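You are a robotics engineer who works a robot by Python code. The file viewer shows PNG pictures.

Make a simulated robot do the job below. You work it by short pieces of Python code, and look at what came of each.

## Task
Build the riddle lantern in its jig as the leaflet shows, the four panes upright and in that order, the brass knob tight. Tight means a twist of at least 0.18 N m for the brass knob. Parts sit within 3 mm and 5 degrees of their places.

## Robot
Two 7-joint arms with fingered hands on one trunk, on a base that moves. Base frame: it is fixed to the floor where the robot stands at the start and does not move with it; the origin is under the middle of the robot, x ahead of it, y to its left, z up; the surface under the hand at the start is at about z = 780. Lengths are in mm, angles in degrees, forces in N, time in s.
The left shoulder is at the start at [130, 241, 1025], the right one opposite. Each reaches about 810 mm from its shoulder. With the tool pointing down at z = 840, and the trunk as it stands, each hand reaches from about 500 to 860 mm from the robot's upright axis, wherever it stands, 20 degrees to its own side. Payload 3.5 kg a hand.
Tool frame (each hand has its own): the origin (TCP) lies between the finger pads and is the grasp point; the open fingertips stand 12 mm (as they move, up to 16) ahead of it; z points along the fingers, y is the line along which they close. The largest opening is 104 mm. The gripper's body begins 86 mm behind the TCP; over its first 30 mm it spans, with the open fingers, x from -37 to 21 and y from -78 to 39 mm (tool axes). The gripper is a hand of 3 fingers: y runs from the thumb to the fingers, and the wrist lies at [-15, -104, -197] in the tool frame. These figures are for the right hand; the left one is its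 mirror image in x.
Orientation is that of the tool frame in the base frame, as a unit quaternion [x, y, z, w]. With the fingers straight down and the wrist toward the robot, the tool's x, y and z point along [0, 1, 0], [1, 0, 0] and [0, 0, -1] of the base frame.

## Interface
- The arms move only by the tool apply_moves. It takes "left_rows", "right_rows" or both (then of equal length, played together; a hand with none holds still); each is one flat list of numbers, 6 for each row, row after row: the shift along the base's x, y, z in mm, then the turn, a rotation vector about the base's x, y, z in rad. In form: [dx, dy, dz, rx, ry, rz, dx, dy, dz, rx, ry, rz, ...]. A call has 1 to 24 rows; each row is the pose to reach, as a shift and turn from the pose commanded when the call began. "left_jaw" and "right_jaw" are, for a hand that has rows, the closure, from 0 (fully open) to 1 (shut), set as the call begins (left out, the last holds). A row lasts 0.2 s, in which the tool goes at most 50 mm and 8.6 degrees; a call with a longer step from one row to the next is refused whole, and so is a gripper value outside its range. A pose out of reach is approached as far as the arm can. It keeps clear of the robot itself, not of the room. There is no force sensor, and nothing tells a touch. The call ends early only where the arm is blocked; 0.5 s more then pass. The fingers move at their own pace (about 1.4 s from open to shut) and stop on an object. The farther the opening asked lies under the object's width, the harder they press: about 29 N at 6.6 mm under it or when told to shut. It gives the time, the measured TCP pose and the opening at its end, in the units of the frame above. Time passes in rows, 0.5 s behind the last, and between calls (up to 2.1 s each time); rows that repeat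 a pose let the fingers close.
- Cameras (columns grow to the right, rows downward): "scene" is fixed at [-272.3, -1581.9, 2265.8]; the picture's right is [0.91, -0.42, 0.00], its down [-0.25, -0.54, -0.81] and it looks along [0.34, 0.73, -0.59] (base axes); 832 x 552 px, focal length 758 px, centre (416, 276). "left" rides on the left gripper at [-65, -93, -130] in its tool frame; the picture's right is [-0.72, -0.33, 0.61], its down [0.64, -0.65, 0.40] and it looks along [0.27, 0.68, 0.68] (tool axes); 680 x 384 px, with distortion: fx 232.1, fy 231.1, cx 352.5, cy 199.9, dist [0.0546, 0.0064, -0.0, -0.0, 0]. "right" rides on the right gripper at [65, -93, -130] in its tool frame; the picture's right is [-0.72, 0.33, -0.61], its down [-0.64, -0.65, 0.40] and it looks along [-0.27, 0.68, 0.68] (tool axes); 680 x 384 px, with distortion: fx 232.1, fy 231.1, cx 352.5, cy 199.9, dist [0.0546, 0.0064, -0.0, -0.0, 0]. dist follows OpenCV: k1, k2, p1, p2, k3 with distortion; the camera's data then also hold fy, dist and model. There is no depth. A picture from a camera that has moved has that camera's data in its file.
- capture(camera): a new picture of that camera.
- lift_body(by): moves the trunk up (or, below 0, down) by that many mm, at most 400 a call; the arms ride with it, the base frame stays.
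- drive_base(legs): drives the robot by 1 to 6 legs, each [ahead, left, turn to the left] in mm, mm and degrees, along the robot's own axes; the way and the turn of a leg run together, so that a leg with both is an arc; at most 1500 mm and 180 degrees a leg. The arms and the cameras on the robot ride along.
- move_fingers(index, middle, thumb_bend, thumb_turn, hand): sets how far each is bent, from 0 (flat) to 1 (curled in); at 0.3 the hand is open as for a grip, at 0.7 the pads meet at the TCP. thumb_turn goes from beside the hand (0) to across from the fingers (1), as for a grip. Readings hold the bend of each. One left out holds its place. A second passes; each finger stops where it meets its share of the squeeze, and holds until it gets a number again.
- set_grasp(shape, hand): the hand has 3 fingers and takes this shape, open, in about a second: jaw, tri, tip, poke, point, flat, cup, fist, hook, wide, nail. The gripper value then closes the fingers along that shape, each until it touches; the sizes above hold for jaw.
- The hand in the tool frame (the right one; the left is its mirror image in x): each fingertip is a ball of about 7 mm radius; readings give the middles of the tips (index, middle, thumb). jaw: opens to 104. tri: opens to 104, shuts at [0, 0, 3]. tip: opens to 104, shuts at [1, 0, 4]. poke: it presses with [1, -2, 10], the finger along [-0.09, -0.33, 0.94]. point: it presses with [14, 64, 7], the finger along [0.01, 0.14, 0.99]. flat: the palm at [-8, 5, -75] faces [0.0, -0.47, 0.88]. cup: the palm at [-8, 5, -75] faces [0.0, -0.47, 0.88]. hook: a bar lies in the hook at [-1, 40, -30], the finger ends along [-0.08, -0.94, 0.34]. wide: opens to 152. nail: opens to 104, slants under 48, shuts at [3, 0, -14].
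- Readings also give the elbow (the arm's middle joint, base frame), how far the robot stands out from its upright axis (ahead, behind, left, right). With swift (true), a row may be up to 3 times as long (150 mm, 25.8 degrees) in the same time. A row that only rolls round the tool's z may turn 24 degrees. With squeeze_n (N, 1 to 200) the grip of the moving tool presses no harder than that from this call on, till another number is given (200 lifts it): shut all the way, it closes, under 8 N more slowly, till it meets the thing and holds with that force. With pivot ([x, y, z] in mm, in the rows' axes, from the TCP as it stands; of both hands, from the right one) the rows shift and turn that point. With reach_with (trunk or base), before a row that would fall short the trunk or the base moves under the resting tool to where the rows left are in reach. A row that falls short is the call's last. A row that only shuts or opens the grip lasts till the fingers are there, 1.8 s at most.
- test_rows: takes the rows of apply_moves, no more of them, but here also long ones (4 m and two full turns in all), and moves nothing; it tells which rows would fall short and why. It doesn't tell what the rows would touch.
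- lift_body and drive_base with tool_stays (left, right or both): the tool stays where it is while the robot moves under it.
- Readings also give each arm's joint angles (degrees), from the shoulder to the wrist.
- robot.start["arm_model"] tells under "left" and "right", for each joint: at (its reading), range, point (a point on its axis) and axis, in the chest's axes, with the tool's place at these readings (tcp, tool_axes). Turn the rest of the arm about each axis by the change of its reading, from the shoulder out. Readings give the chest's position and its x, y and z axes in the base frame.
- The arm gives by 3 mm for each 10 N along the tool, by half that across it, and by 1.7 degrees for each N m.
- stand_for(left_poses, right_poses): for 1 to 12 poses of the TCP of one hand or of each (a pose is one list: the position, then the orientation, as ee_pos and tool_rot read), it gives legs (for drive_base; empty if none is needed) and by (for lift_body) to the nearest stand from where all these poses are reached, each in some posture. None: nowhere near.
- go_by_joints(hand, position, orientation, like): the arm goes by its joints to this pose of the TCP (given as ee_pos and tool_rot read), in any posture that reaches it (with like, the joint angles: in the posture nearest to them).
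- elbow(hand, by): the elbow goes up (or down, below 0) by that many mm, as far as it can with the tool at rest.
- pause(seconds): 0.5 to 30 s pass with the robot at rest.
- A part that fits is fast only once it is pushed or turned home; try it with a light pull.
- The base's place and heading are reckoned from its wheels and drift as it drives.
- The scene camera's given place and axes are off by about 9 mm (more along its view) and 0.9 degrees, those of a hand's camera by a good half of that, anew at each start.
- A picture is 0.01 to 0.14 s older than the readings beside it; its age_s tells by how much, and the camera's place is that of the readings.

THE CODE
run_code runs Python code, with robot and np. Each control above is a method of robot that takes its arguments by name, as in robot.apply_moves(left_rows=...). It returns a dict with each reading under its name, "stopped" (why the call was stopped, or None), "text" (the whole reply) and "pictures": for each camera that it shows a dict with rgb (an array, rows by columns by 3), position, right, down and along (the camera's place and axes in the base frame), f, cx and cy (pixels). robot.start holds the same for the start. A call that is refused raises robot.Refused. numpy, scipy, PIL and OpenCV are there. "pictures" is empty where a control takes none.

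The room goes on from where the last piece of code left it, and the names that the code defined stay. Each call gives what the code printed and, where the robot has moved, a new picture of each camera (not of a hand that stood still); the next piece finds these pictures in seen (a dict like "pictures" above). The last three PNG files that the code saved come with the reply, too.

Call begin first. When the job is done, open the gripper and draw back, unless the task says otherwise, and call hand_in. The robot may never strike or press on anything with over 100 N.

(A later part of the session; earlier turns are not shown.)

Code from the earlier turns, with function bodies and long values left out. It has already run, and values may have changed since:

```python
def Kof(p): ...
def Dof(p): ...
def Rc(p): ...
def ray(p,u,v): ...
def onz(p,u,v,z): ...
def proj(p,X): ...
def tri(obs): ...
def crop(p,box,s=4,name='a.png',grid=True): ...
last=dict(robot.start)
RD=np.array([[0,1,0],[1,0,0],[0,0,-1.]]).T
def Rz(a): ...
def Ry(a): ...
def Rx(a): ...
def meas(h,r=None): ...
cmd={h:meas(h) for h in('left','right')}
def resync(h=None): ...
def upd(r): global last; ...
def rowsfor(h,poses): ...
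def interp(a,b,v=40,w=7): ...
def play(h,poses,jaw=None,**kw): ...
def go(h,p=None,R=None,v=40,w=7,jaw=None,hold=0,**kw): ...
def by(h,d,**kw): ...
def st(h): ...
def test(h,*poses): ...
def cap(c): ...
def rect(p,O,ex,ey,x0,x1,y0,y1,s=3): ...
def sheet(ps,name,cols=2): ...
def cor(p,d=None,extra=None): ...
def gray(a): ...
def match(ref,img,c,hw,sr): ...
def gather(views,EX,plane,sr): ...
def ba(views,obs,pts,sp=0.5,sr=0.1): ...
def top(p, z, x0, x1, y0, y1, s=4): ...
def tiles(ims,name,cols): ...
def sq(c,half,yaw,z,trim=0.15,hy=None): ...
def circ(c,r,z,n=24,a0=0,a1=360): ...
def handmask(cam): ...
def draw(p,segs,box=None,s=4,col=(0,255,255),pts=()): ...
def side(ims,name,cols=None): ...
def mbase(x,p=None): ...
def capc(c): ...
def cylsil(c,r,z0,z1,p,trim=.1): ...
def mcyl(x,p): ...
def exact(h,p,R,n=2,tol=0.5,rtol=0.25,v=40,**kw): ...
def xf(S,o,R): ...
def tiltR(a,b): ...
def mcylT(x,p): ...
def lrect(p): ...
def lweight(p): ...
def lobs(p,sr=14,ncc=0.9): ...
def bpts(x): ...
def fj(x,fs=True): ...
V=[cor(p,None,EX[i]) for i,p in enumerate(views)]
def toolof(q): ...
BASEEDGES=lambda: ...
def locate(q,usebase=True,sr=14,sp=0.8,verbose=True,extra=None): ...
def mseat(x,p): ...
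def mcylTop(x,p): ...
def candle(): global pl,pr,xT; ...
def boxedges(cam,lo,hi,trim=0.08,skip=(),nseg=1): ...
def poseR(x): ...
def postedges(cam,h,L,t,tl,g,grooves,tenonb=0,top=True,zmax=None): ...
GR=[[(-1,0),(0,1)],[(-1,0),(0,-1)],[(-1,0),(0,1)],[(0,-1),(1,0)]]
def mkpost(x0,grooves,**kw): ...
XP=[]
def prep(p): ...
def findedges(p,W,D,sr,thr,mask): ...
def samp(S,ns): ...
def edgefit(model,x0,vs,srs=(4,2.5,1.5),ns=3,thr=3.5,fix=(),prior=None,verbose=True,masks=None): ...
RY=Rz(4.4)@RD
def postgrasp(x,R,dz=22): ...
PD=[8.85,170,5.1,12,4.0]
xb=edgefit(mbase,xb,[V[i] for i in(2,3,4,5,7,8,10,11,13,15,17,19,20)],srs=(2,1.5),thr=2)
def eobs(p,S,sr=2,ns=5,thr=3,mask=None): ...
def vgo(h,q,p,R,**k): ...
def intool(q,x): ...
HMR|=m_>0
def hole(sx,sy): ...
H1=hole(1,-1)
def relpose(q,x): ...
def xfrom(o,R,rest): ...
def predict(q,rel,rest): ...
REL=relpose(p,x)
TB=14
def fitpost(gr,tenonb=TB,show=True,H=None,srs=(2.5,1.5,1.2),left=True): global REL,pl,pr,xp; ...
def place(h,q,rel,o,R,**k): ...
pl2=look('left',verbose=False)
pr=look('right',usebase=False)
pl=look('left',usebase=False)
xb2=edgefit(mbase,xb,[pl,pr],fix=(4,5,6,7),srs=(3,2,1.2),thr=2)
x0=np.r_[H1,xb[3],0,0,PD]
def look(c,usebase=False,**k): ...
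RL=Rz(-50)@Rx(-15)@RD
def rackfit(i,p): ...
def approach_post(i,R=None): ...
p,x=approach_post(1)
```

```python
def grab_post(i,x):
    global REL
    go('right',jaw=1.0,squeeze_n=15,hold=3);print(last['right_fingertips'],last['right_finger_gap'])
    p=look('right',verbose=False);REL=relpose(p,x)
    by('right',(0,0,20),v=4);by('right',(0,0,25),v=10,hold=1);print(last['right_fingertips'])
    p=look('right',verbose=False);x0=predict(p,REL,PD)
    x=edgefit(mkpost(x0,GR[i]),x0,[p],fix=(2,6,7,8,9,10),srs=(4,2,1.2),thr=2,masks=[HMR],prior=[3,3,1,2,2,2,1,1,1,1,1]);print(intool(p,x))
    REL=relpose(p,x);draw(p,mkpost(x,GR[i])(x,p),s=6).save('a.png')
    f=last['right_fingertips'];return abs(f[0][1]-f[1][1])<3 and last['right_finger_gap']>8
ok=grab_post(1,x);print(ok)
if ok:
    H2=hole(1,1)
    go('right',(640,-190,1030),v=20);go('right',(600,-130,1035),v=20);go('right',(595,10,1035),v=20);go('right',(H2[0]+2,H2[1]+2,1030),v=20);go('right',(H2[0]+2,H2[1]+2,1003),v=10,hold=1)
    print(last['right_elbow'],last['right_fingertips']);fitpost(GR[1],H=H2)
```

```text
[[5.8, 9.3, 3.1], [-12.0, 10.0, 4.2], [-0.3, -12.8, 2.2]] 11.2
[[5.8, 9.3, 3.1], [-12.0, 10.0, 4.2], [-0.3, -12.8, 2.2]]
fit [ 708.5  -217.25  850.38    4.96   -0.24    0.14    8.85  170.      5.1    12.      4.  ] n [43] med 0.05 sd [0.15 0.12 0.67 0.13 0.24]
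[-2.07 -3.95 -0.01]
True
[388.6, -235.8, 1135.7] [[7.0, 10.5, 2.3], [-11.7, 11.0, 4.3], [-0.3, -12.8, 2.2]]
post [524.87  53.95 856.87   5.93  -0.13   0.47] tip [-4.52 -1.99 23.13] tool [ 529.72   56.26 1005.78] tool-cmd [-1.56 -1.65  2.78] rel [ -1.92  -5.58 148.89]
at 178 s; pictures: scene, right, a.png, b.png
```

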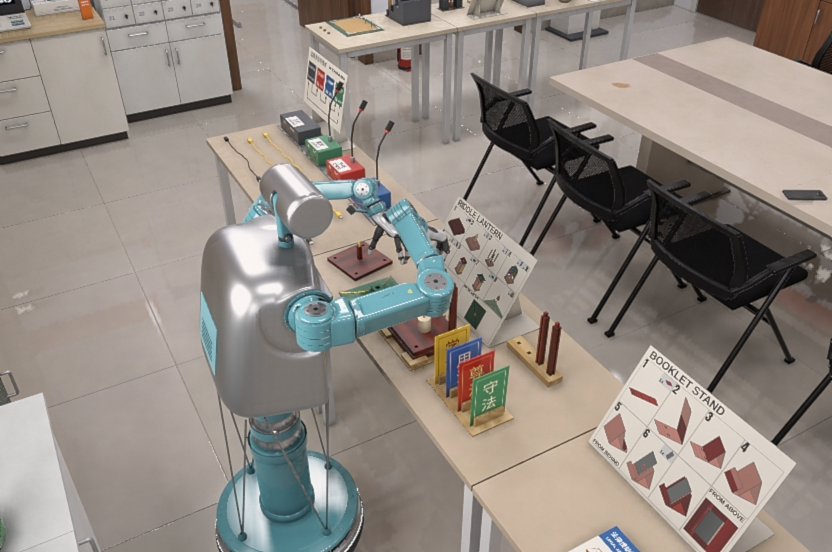

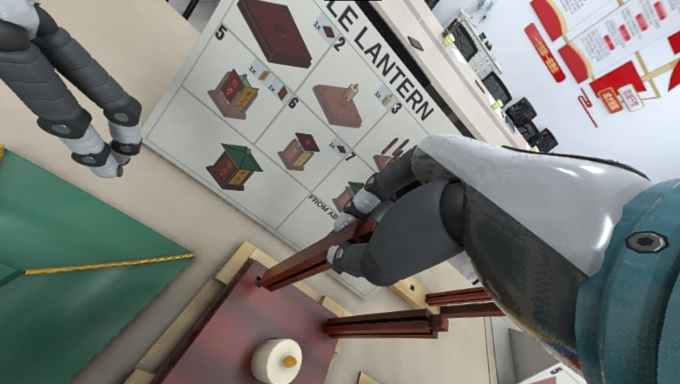

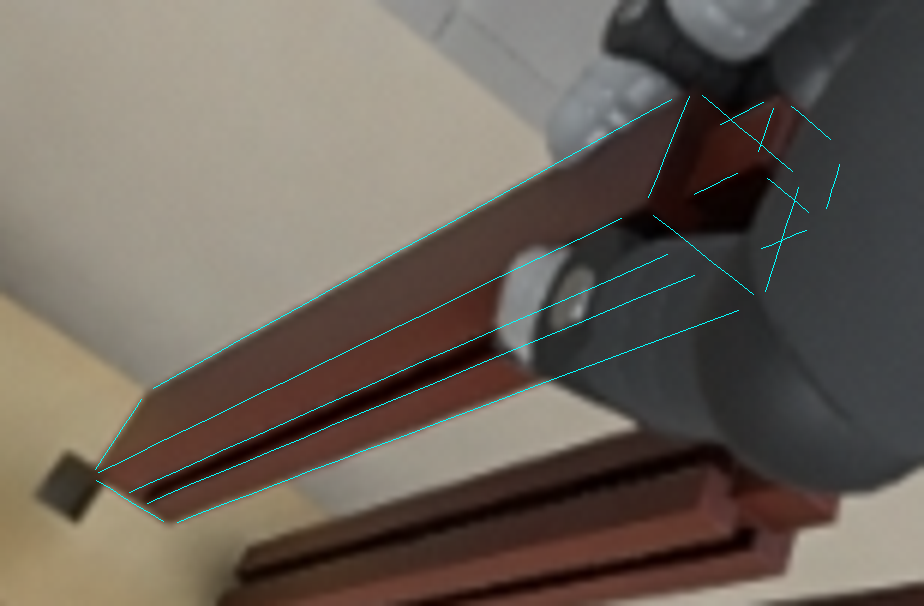

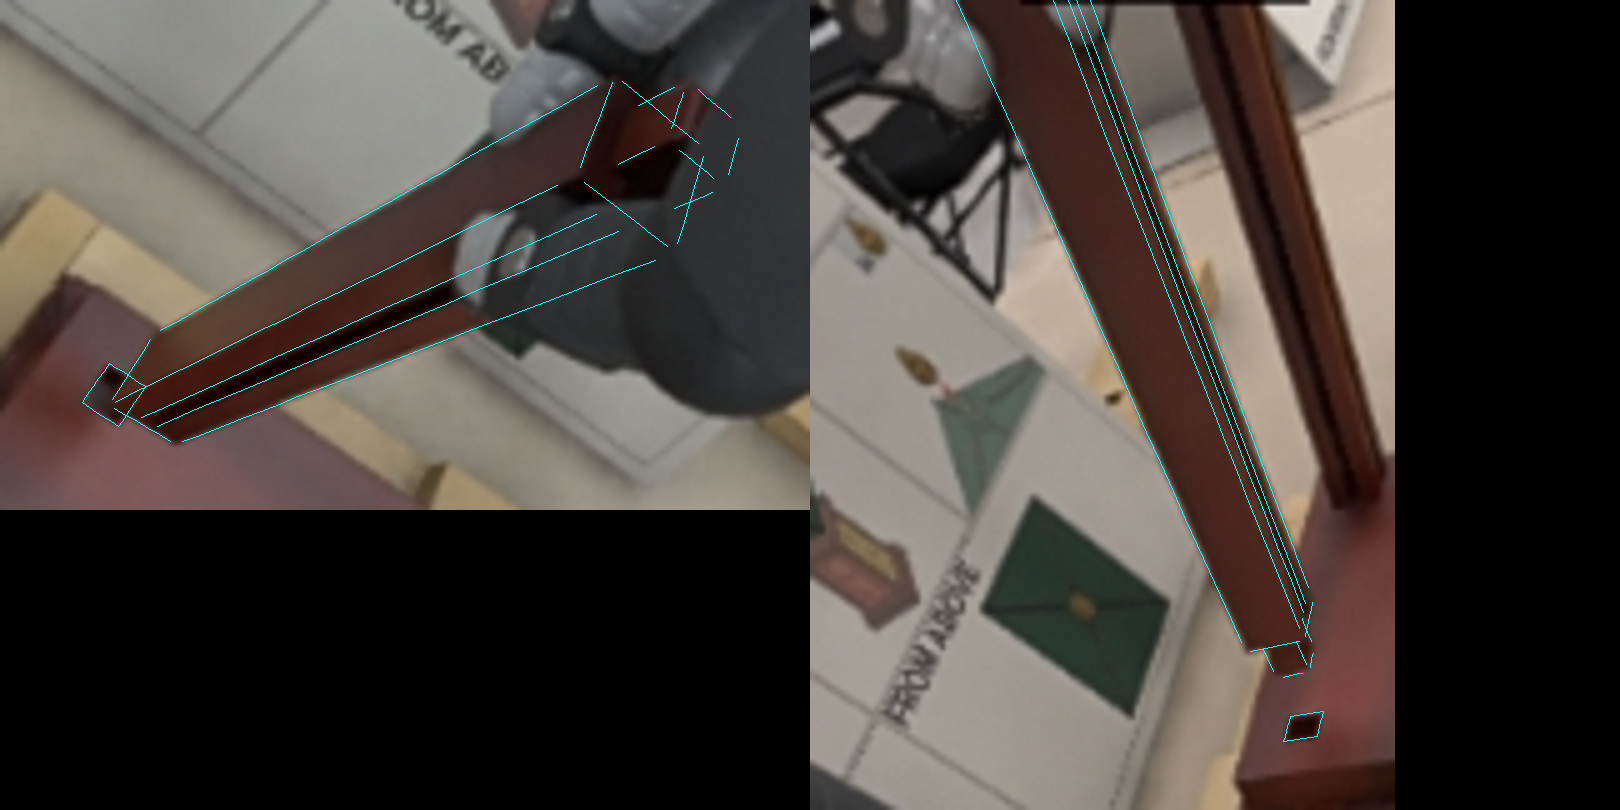

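```python
def refit_base(vs):
    x=edgefit(mbase,xb,vs,fix=(2,4,5,6,7),srs=(2,1.2),thr=2,verbose=False);print('base',x[[0,1,3]]);xb[[0,1,3]]=x[[0,1,3]]
def align_post(gr,sx,sy):
    refit_base([pl,pr]);H=hole(sx,sy);yaw=xb[3]
    place('right',pr,REL,H+[0,0,TB+12],Rz(yaw),v=5,w=1,hold=1);fitpost(gr,H=H)
    place('right',pr,REL,H+[0,0,TB+3.5],Rz(yaw),v=3,w=1,hold=1);fitpost(gr,H=H)
    for k in range(4):
        tip=xp[:3]-poseR(xp)@[0,0,TB]-H
        if np.abs(tip[:2]).max()<.5: return H,True
        by('right',np.r_[-tip[:2]*.7,0],hold=1);fitpost(gr,H=H)
    return H,False
def push_post(gr,H):
    d0=pr['T'][0][2]-cmd['right'][0][2];h0=xp[2]-H[2];z0=pr['T'][0][2]
    for k in range(12):
        by('right',(0,0,-3),v=1.5,hold=0);q=look('right',verbose=False);give=q['T'][0][2]-cmd['right'][0][2]-d0;h=h0+q['T'][0][2]-z0
        print('shoulder above base %.1f give %.1f'%(h,give),(q['T'][0]-cmd['right'][0])[:2],last['right_fingertips'][:2])
        if give>(3.3 if h<2 else 2.3): break
    return h,give
H,ok=align_post(GR[1],1,1)
if ok: h,give=push_post(GR[1],H)
```

```text
base [473.63  -8.25   4.07]
post [530.48  55.61 845.24   4.49   0.13  -0.05] tip [ 1.22 -0.27 11.49] tool [533.85  57.17 993.98] tool-cmd [-0.67 -2.24  2.07] rel [ -1.83  -5.75 148.67]
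post [529.77  55.22 836.64   3.76  -0.4    0.02] tip [ 0.49 -0.78  2.9 ] tool [533.59  58.07 985.98] tool-cmd [ 0.12 -1.94  2.06] rel [ -1.97  -5.6  149.29]
post [531.13  55.37 836.43   1.88  -0.74  -0.39] tip [ 1.95 -0.71  2.68] tool [533.89  58.68 985.61] tool-cmd [ 0.77 -1.88  1.69] rel [ -2.51  -4.66 149.15]
post [529.56  56.16 836.37   1.46  -0.86  -0.52] tip [0.41 0.05 2.63] tool [532.25  59.6  985.47] tool-cmd [ 0.49 -1.45  1.56] rel [ -2.66  -4.68 149.07]
shoulder above base 14.0 give 0.4 [-0.41 -1.13] [[7.0, 10.5, 2.3], [-10.3, 9.9, 3.1]]
shoulder above base 11.1 give 0.5 [-0.21 -1.44] [[7.0, 10.5, 2.3], [-10.3, 9.9, 3.1]]
shoulder above base 5.9 give -1.7 [-1.32 -1.41] [[7.0, 10.5, 2.3], [-10.3, 9.9, 3.1]]
shoulder above base 3.6 give -1.0 [-2.19 -0.8 ] [[7.0, 10.5, 2.3], [-10.3, 9.9, 3.1]]
shoulder above base 0.9 give -0.8 [-1.56 -1.11] [[7.0, 10.5, 2.3], [-10.3, 9.9, 3.1]]
shoulder above base 0.4 give 1.8 [-1.67 -1.29] [[7.0, 10.5, 2.3], [-10.3, 9.9, 3.1]]
shoulder above base -0.0 give 4.3 [-0.61 -1.99] [[7.0, 10.5, 2.3], [-10.3, 9.9, 3.1]]
at 186 s; pictures: scene, right, b.png
```

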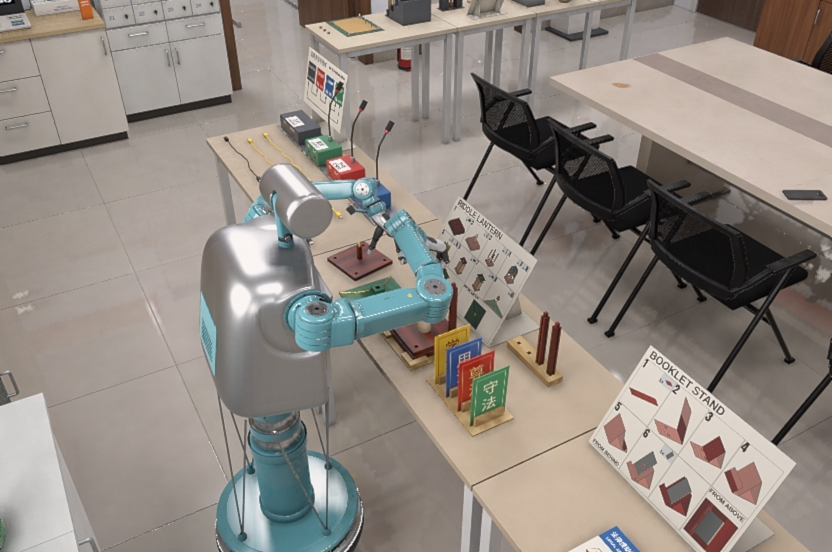

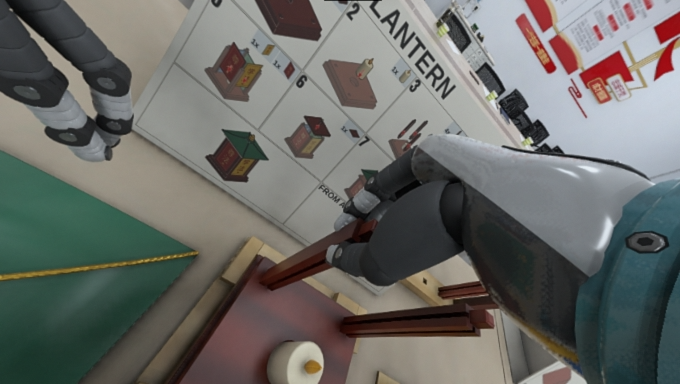

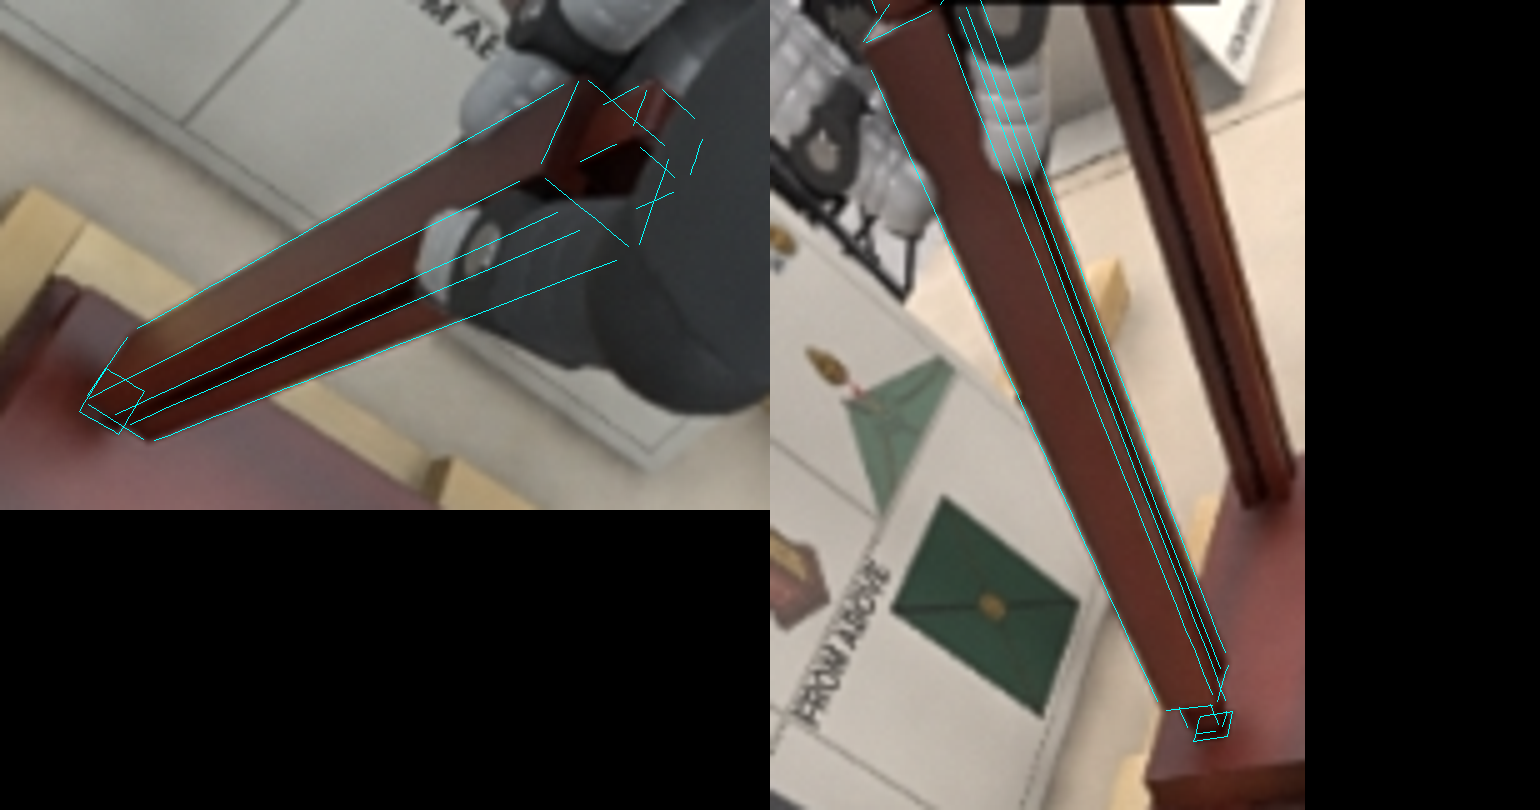

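```python
def release_post(gr,H):
    by('right',(0,0,3.5),v=2);go('right',jaw=0.5,hold=2)
    by('right',(0,0,20),v=7);by('right',(0,0,50),v=20,hold=1)
    global pr,pl
    pr=look('right',verbose=False);pl=look('left',verbose=False);refit_base([pl,pr])
    x0=np.r_[H,xb[3],0,0,PD];x=edgefit(mkpost(x0,gr),x0,[pl,pr],fix=(6,7,8,9,10),srs=(3,2,1.2),thr=2)
    side([draw(p,mkpost(x,gr)(x,p),s=5) for p in(pl,pr)],'b.png');return x
release_post(GR[1],H)
go('right',(600,-150,1070),v=30)
test('right',((712,-265,1010),Rz(94.4)@RD),((712,-265,951),Rz(94.4)@RD))
test('right',((418,-72,1010),Rz(-85.6)@RD),((418,-72,965),Rz(-85.6)@RD))
test('right',((418,-72,1010),RY),((418,-72,965),RY),((409,47,1010),RY),((409,47,965),RY))
```

```text
base [473.5   -8.39   3.77]
fit [528.91  56.59 820.83   2.28   0.16   0.1    8.85 170.     5.1   12.     4.  ] n [50, 72] med 0.09 sd [0.23 0.24 0.24 0.59 0.11 0.1 ]
right hand would fall short: row 1, 2 (row 1: the arm is stretched; short by 48.0 mm and 25.0 degrees; no clear posture reaches the last pose from here; it does with the base 100.0 mm ahead and 0.0 to the left and the trunk moved by -150.0; with reach_with the robot looks for a place from which the rows are in reach)
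right fingertips at the last pose, as now bent (base frame): [[702.0, -234.0, 948.0], [720.0, -232.0, 948.0], [714.0, -300.0, 949.0]]
every row is in reach
right fingertips at the last pose, as now bent (base frame): [[427.0, -105.0, 962.0], [409.0, -107.0, 962.0], [415.0, -39.0, 963.0]]
every row is in reach
right fingertips at the last pose, as now bent (base frame): [[441.0, 55.0, 962.0], [442.0, 38.0, 962.0], [374.0, 43.0, 963.0]]
at 193 s; pictures: scene, right, b.png
```

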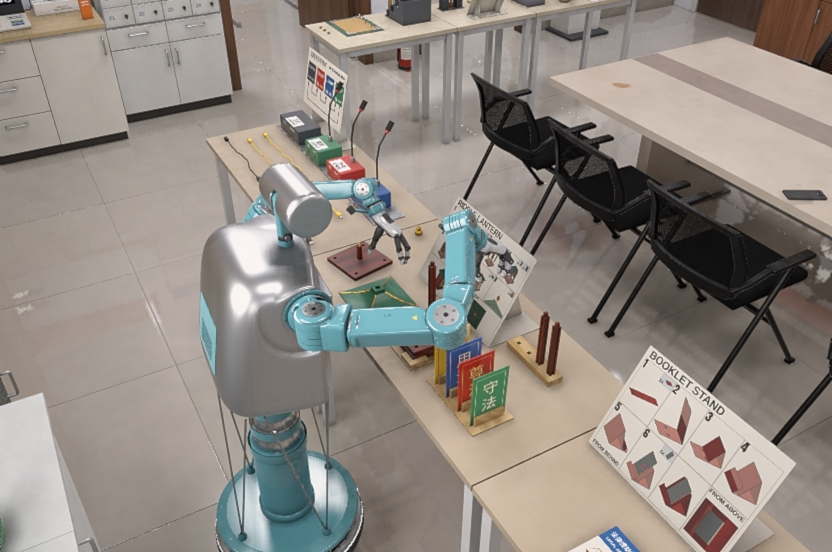

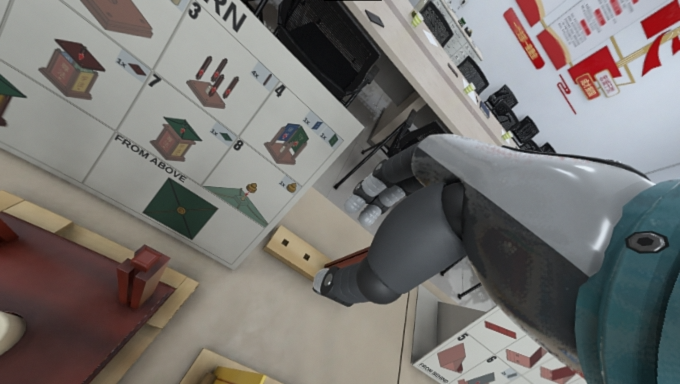

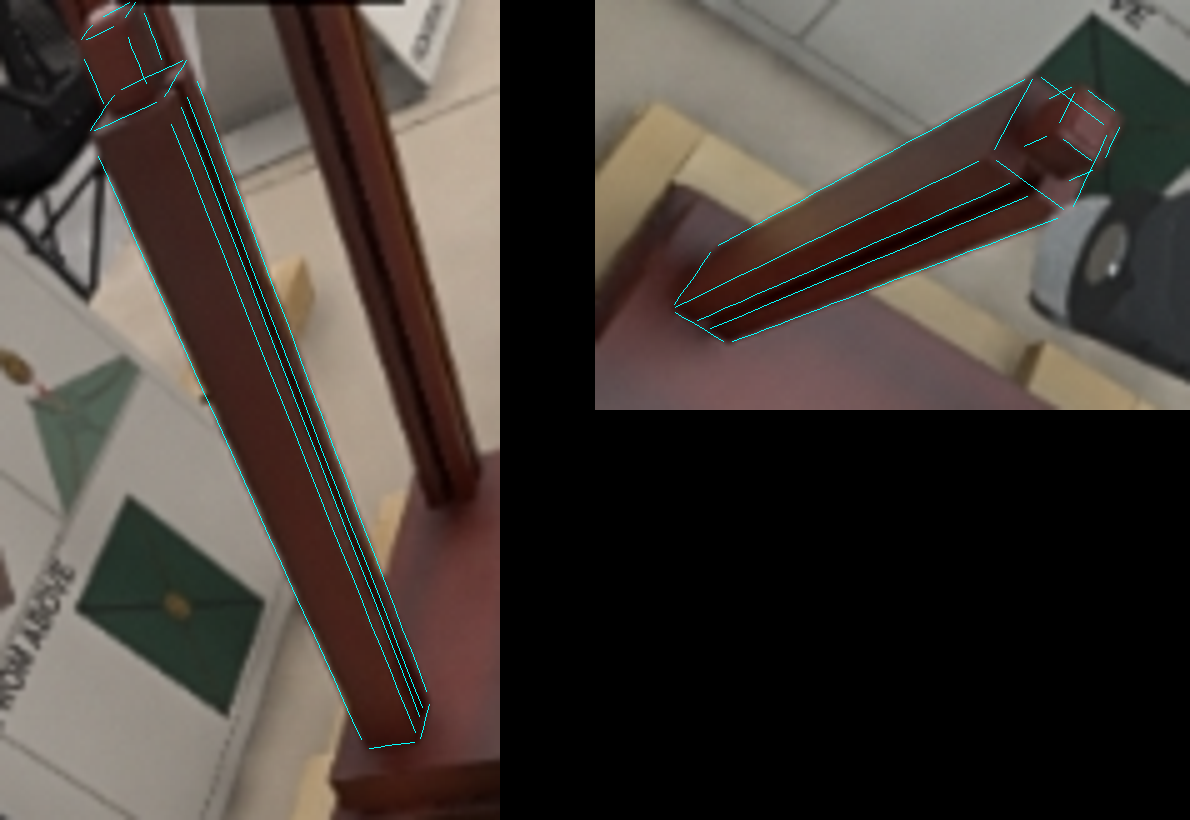

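```python
cs=[((540,-220,1060),Rz(0)@RD),((560,-380,1060),Rz(0)@RD),((520,-480,1050),Rz(30)@RD),((560,-300,1060),Rz(-45)@RD)]
for c in cs: test('right',c)
PN=[]
for c in cs:
    r=go('right',c[0],c[1],hold=1,v=30);PN.append(look('right'));print(last['right_elbow'])
    if r.get('stopped'): break
sheet(PN,'a.png')
```

```text
every row is in reach
right fingertips at the last pose, as now bent (base frame): [[572.0, -214.0, 1057.0], [572.0, -232.0, 1057.0], [505.0, -221.0, 1058.0]]
every row is in reach
right fingertips at the last pose, as now bent (base frame): [[592.0, -374.0, 1057.0], [592.0, -392.0, 1057.0], [525.0, -381.0, 1058.0]]
every row is in reach
right fingertips at the last pose, as now bent (base frame): [[544.0, -458.0, 1047.0], [553.0, -474.0, 1047.0], [490.0, -498.0, 1048.0]]
every row is in reach
right fingertips at the last pose, as now bent (base frame): [[587.0, -319.0, 1057.0], [575.0, -332.0, 1057.0], [535.0, -277.0, 1058.0]]
right loc n 34 E [-0.84 -1.19 -0.24] [ 0.04 -0.07  0.07] tool [ 538.91 -223.43 1061.38] cmd [ 540. -220. 1060.]
[297.1, -456.9, 1153.9]
right loc n 4 E [ 0.24 -1.24  0.39] [-0.   -0.01 -0.07] tool [ 557.16 -382.55 1062.92] cmd [ 560. -380. 1060.]
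[225.3, -510.5, 1144.2]
right loc n 5 E [ 0.03 -0.1   0.03] [ 0.02  0.01 -0.02] tool [ 517.65 -483.63 1050.96] cmd [ 520. -480. 1050.]
[175.5, -531.1, 1140.9]
right loc n 0 E [0. 0. 0.] [0. 0. 0.] tool [ 557.4  -301.35 1060.09] cmd [ 560. -300. 1060.]
[310.2, -442.8, 1168.4]
at 201 s; pictures: scene, right, a.png
```

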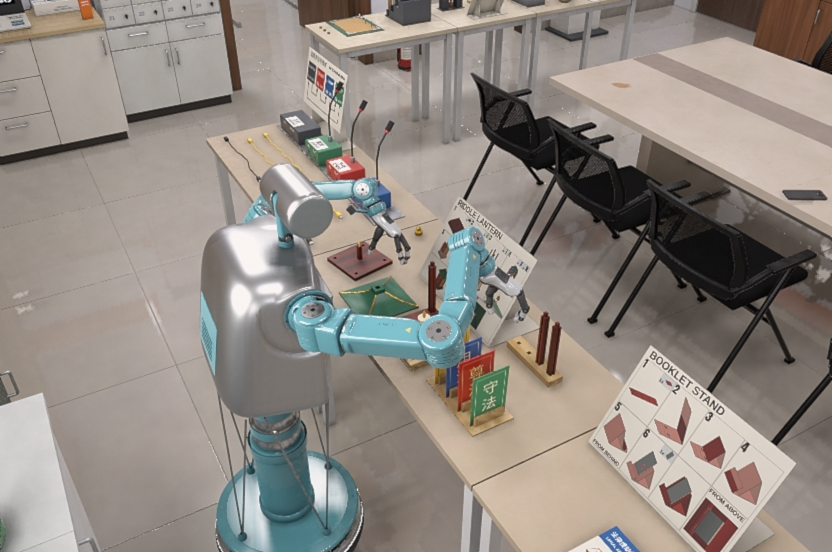

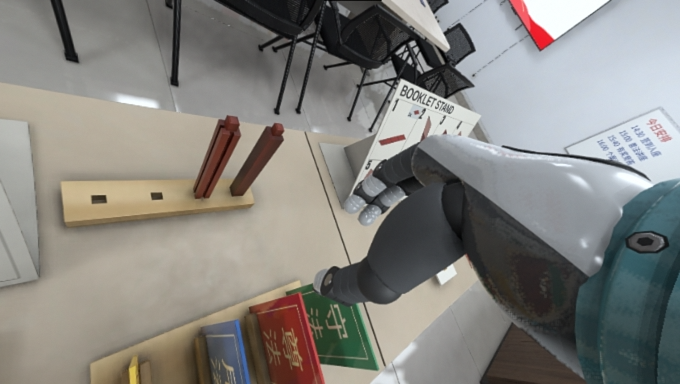

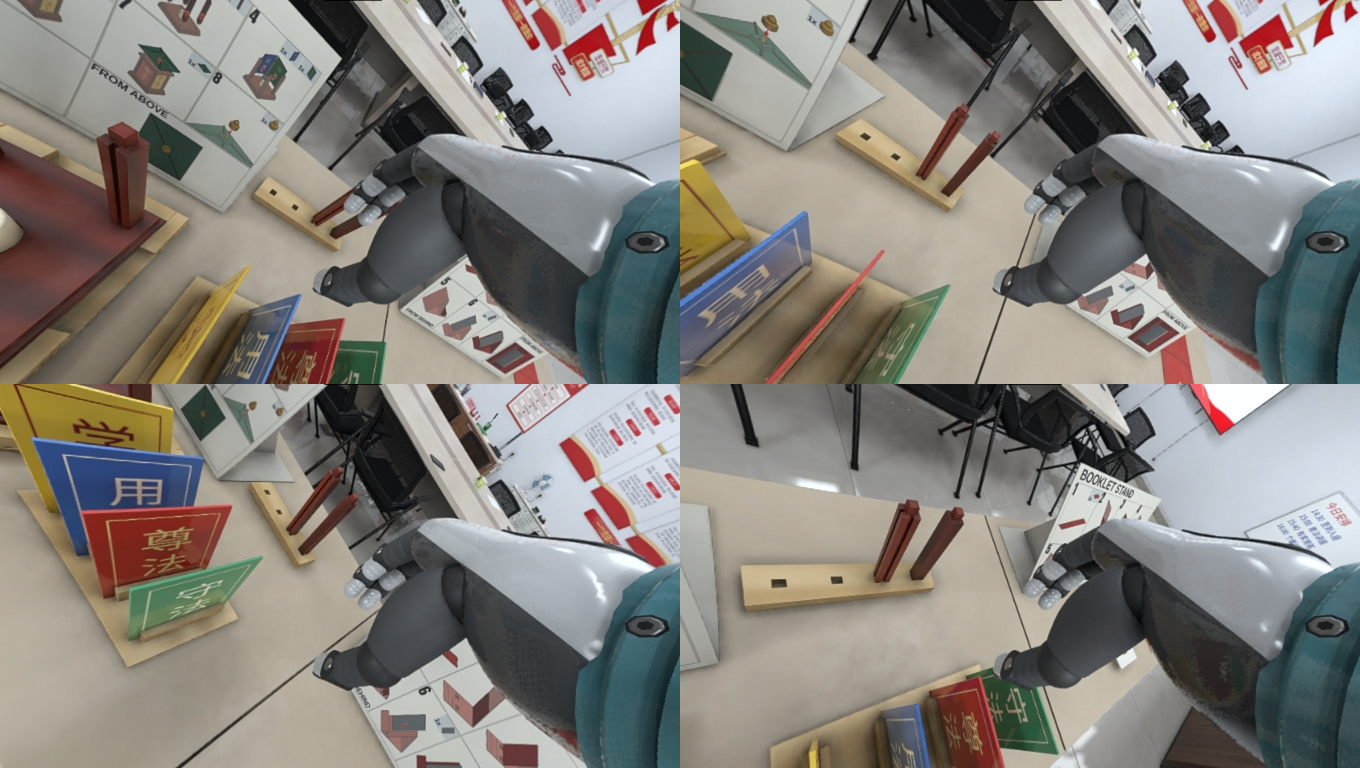

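```python
far={'Y':[(0,249,267),(2,173,24)],'B':[(0,300,295),(1,126,212),(2,202,73),(3,238,321)],'R':[(0,345,319),(1,203,251),(2,232,123),(3,300,293)],'G':[(0,385,342),(1,268,285),(2,262,173)]}
near={'B':(2,33,56),'R':(2,84,128),'G':(2,131,205)}
PF={}
for k,o in far.items():
    X_,e=tri([(PN[i],u,v) for i,u,v in o]);PF[k]=X_;print(k,X_,e, onz(PN[2],*near[k][1:],X_[2]) if k in near else '')
def paneedges(cam,w,h,t,bot=False,zmin=0):
    # origin: middle of the top edge; x along the pane, y through it
    S=boxedges(cam,(-w/2,-t/2,-h+zmin),(w/2,t/2,0),nseg=4,skip=() if bot else('bot',))
    # keep the outline only: the edges across the thickness are too short
    return [s for s in S if np.linalg.norm(s[0]-s[1])>5]
def mkpane(x0,**kw):
    o0=np.array(x0[:3]);R0_=poseR(x0)
    def m(x,p):
        cam=(R0_.T@(p['position']-o0)).copy()
        if abs(cam[0])<62: cam[0]=0
        if abs(cam[1])<8: cam[1]=0
        if abs(cam[2])<8 or -180<cam[2]<0: cam[2]=-80
        return xf(paneedges(cam,*x[6:9],**kw),np.array(x[:3]),poseR(x))
    return m
XN={}
for k in 'YBRG':
    x0=np.r_[PF[k]-Rz(4.4)@[55,0,0],4.4,0,0,110,168,3]
    vs={'Y':[PN[0],PN[2],V[20],V[19],V[5]],'B':PN,'R':PN,'G':PN}[k]
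    x=edgefit(mkpane(x0,zmin=60),x0,vs,srs=(4,2.5,1.2),fix=(7,),thr=3,prior=[5,5,5,3,3,1,5,1,.5]);XN[k]=x
side([draw(p,sum([mkpane(XN[k])(XN[k],p) for k in 'YBRG'],[]),s=3) for p in(PN[2],V[5])],'b.png')
```

```text
Y [ 520.71 -192.93  956.84] [0.98 0.98] 
B [ 524.57 -252.03  956.25] [0.55 1.15 0.8  1.35] [ 418.37 -262.63  956.25]
R [ 529.83 -312.79  954.48] [0.96 0.56 1.49 1.92] [ 424.12 -319.87  954.48]
G [ 535.4  -378.25  954.02] [0.2  0.86 0.97] [ 428.61 -386.22  954.02]
fit [ 467.52 -196.46  955.68    4.41   -1.08   -0.08  108.89  168.      2.35] n [29, 25, 25, 15, 25] med 0.11 sd [0.12 0.06 0.08 0.12 0.15 0.11 0.12 0.11]
fit [ 468.56 -256.47  955.4     4.42   -1.02   -0.2   114.17  168.      2.88] n [26, 26, 49, 24] med 0.2 sd [0.08 0.06 0.09 0.11 0.11 0.08 0.09 0.08]
fit [ 475.89 -316.14  955.31    4.61   -2.44    0.25  108.81  168.      2.89] n [9, 17, 48, 27] med 0.15 sd [0.09 0.05 0.09 0.11 0.21 0.11 0.12 0.08]
fit [ 481.75 -382.36  955.21    4.38    0.99    0.04  108.35  168.      2.67] n [18, 27, 53, 14] med 0.11 sd [0.09 0.04 0.11 0.09 0.1  0.1  0.12 0.08]
at 201 s; pictures: b.png
```

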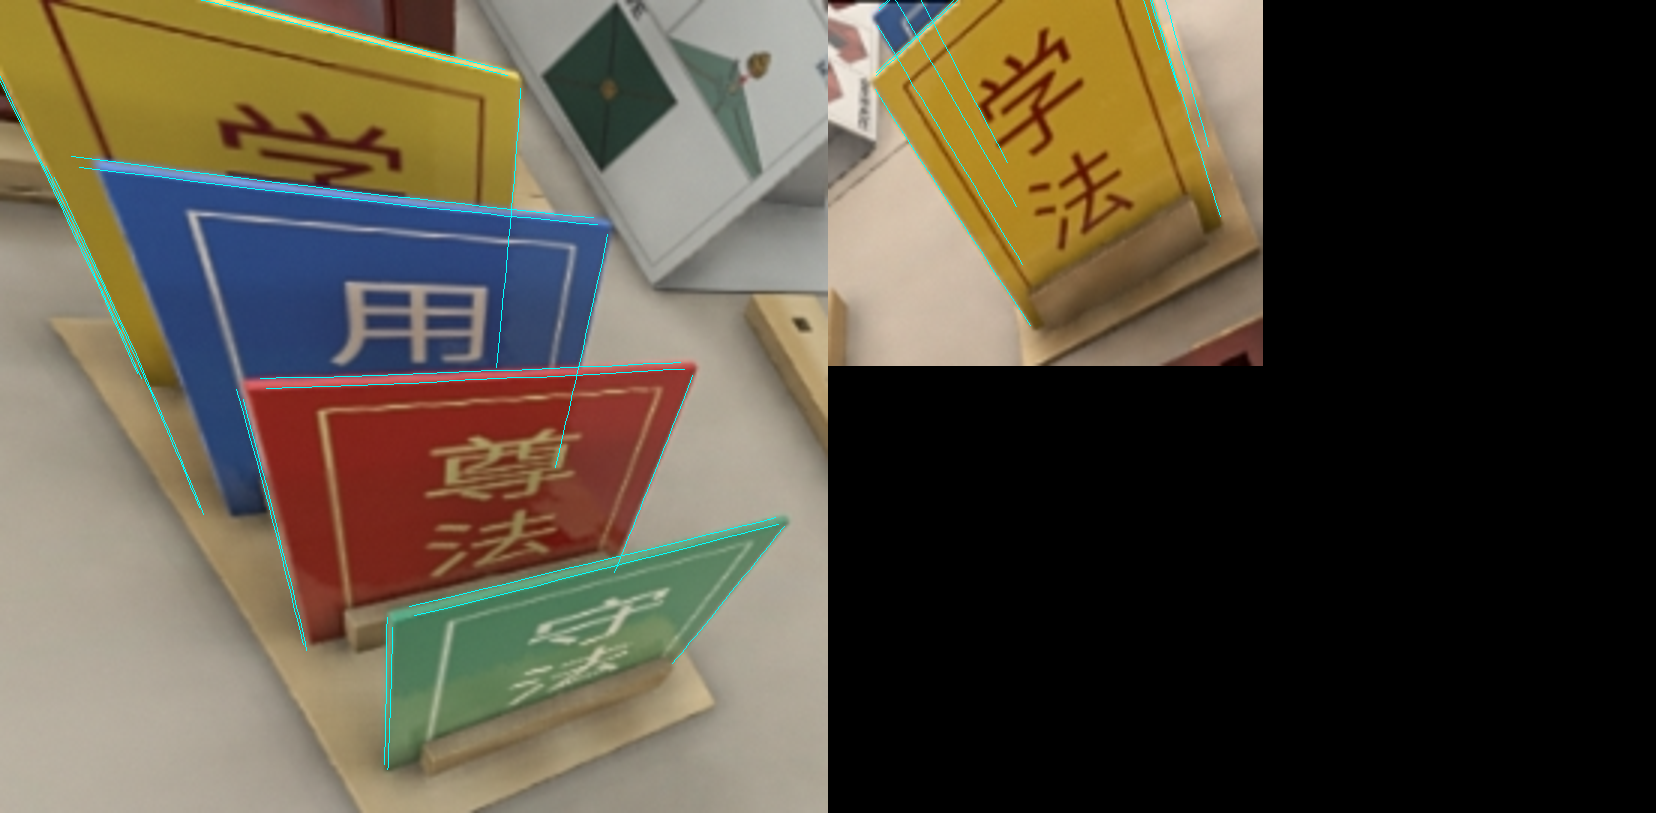

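```python
go('right',(620,-300,1060),RY,v=30)
test('right',((716,-313,1010),RY),((716,-313,951),RY))
XP[3][:2]=[717.5,-315.3];XP[2][:2]=[713.7,-265.5]
p,x=approach_post(3)
```

```text
every row is in reach
right fingertips at the last pose, as now bent (base frame): [[748.0, -305.0, 948.0], [749.0, -322.0, 948.0], [681.0, -317.0, 949.0]]
right loc n 0 E [0. 0. 0.] [0. 0. 0.] tool [ 720.04 -314.73 1012.96] cmd [ 719.69 -313.83 1013.  ]
post [ 717.25 -314.36] was [ 717.5 -315.3] intool [ 0.58 -2.75  0.  ]
intool [-0.13 -2.61 -0.  ] z 966.3551941208708
intool [-3.47 -0.59  0.01] z 951.0737467796296
intool [-1.65 -2.22  0.  ] z 951.7687984870133
at 208 s; pictures: scene, right, a.png, b.png
```

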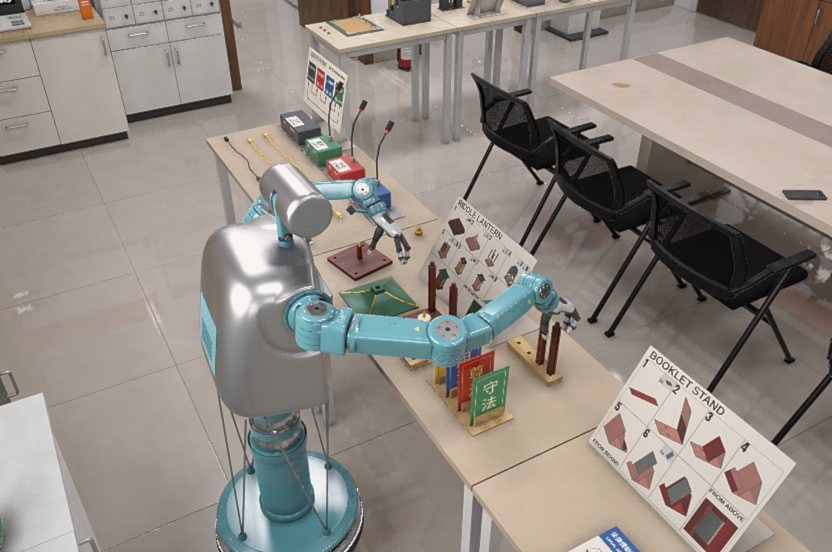

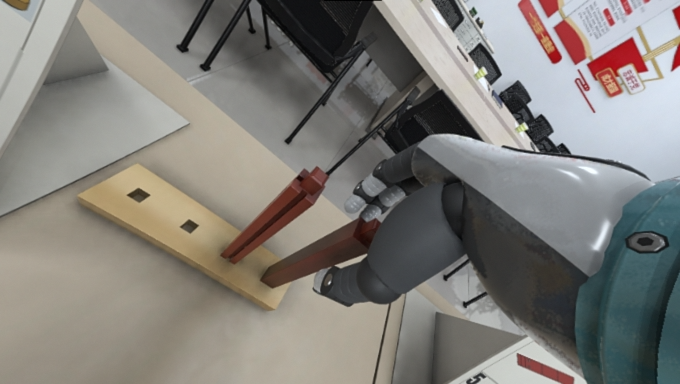

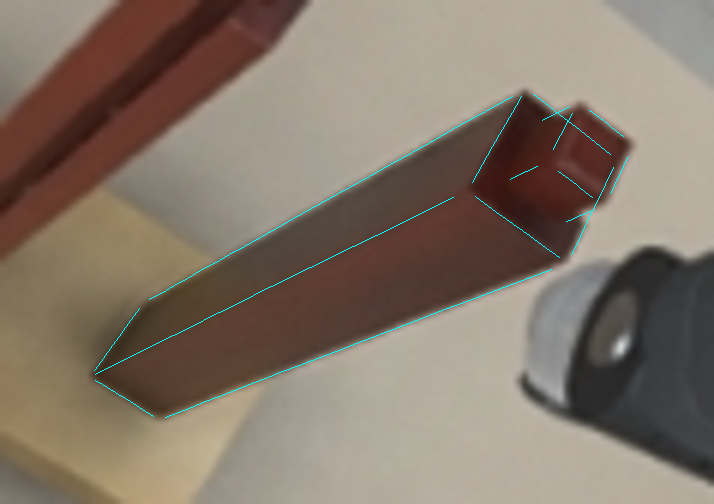

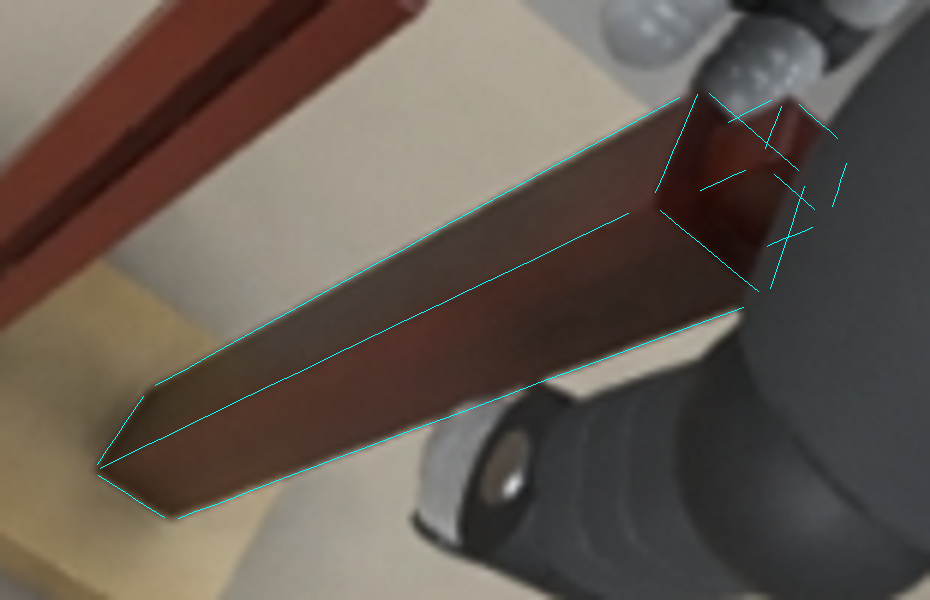

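```python
ok=grab_post(3,x);print(ok)
if ok:
    H=hole(-1,1)
    for w_ in[(630,-300,1030),(610,-135,1040),(420,-125,1040),(405,-40,1040),(H[0]+2,H[1]+1,1035)]:
        r=go('right',w_,v=22)
        if r.get('stopped'): break
    else:
        go('right',(H[0]+2,H[1]+1,1003),v=10,hold=1)
        print(last['right_elbow'],last['right_fingertips']);fitpost(GR[3],H=H)
```

```text
[[4.8, 13.7, 4.1], [-11.5, 13.3, 4.4], [1.2, -13.1, 2.7]] 13.4
[[4.8, 13.7, 4.1], [-11.5, 13.3, 4.4], [1.2, -13.1, 2.7]]
fit [ 721.05 -313.04  849.07   -0.11    1.09   -0.88    8.85  170.      5.1    12.      4.  ] n [37] med 0.07 sd [0.15 0.12 0.72 0.16 0.3 ]
[-1.93 -1.51  0.05]
True
[378.7, -243.2, 1216.3] [[5.8, 13.4, 3.6], [-11.9, 11.6, 4.2], [0.7, -14.8, 3.2]]
post [410.13  47.96 855.31  -0.02   0.71  -0.21] tip [ 0.56  0.55 21.57] tool [ 410.54   48.62 1004.03] tool-cmd [-1.09  0.04  1.03] rel [ -0.13  -0.58 148.71]
at 223 s; pictures: scene, right, a.png, b.png
```

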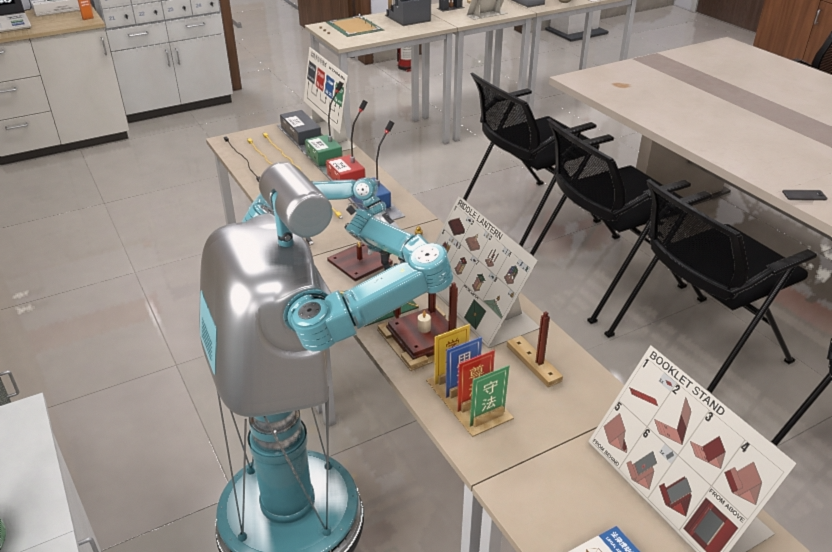

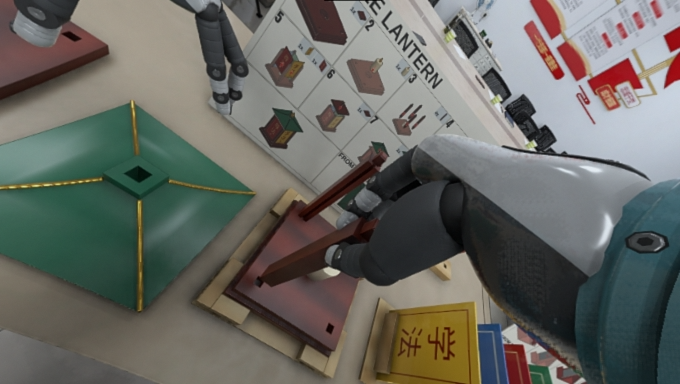

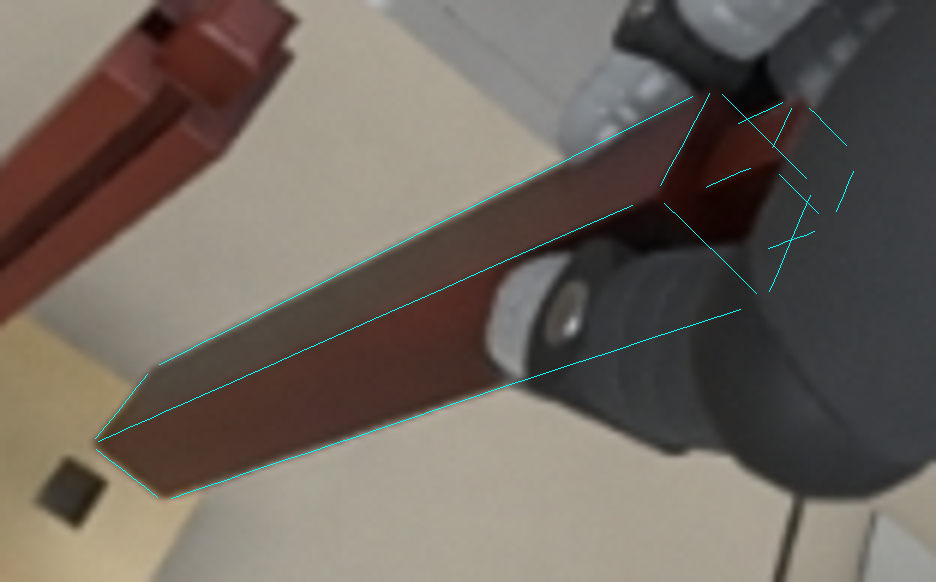

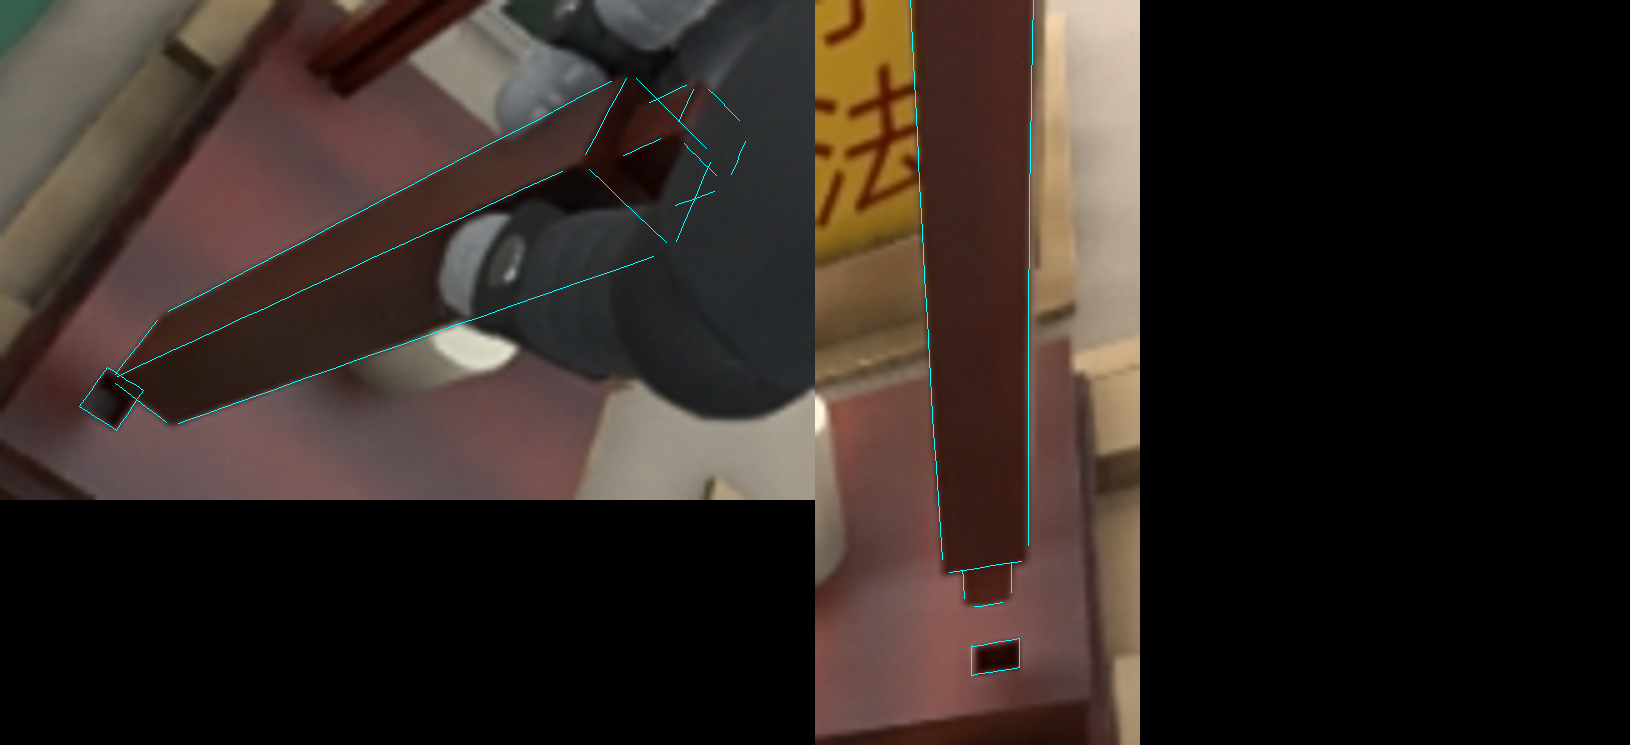

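```python
H,ok=align_post(GR[3],-1,1)
if ok: h,give=push_post(GR[3],H)
```

```text
base [473.67  -8.19   4.02]
post [412.99  51.15 846.08   5.61   1.95  -1.53] tip [ 3.81  4.12 12.35] tool [410.25  48.96 995.31] tool-cmd [-1.17 -1.06  1.9 ] rel [  3.08   3.44 149.2 ]
post [410.37  47.11 836.69   4.21  -0.16  -0.18] tip [ 0.86 -0.43  2.94] tool [411.42  50.37 985.96] tool-cmd [-0.65 -1.06  1.38] rel [  3.52   3.47 149.23]
post [409.82  47.6  837.     4.29  -0.16  -0.25] tip [0.32 0.06 3.25] tool [410.75  50.81 986.26] tool-cmd [-0.72 -0.92  1.68] rel [  3.52   3.43 149.23]
shoulder above base 13.3 give -1.0 [-0.81 -1.  ] [[5.6, 12.5, 3.1], [-11.9, 11.6, 4.2]]
shoulder above base 10.9 give -0.3 [-0.85 -1.04] [[5.6, 12.5, 3.1], [-11.9, 11.6, 4.2]]
shoulder above base 8.2 give -0.1 [-0.6  -1.17] [[5.6, 12.5, 3.1], [-10.1, 11.8, 4.4]]
shoulder above base 4.6 give -0.7 [-1.66 -0.32] [[5.6, 12.5, 3.1], [-10.1, 11.8, 4.4]]
shoulder above base 1.7 give -0.6 [-1.27 -0.65] [[5.6, 12.5, 3.1], [-10.1, 11.8, 4.4]]
shoulder above base -0.2 give 0.6 [-1.2  -0.41] [[5.6, 12.5, 3.1], [-10.1, 11.8, 4.4]]
shoulder above base -0.7 give 3.0 [-0.18 -0.54] [[5.6, 12.5, 3.1], [-10.1, 11.8, 4.4]]
shoulder above base -1.7 give 5.1 [-0.44  0.  ] [[5.9, 11.4, 2.7], [-10.7, 11.9, 3.4]]
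at 231 s; pictures: scene, right, b.png
```

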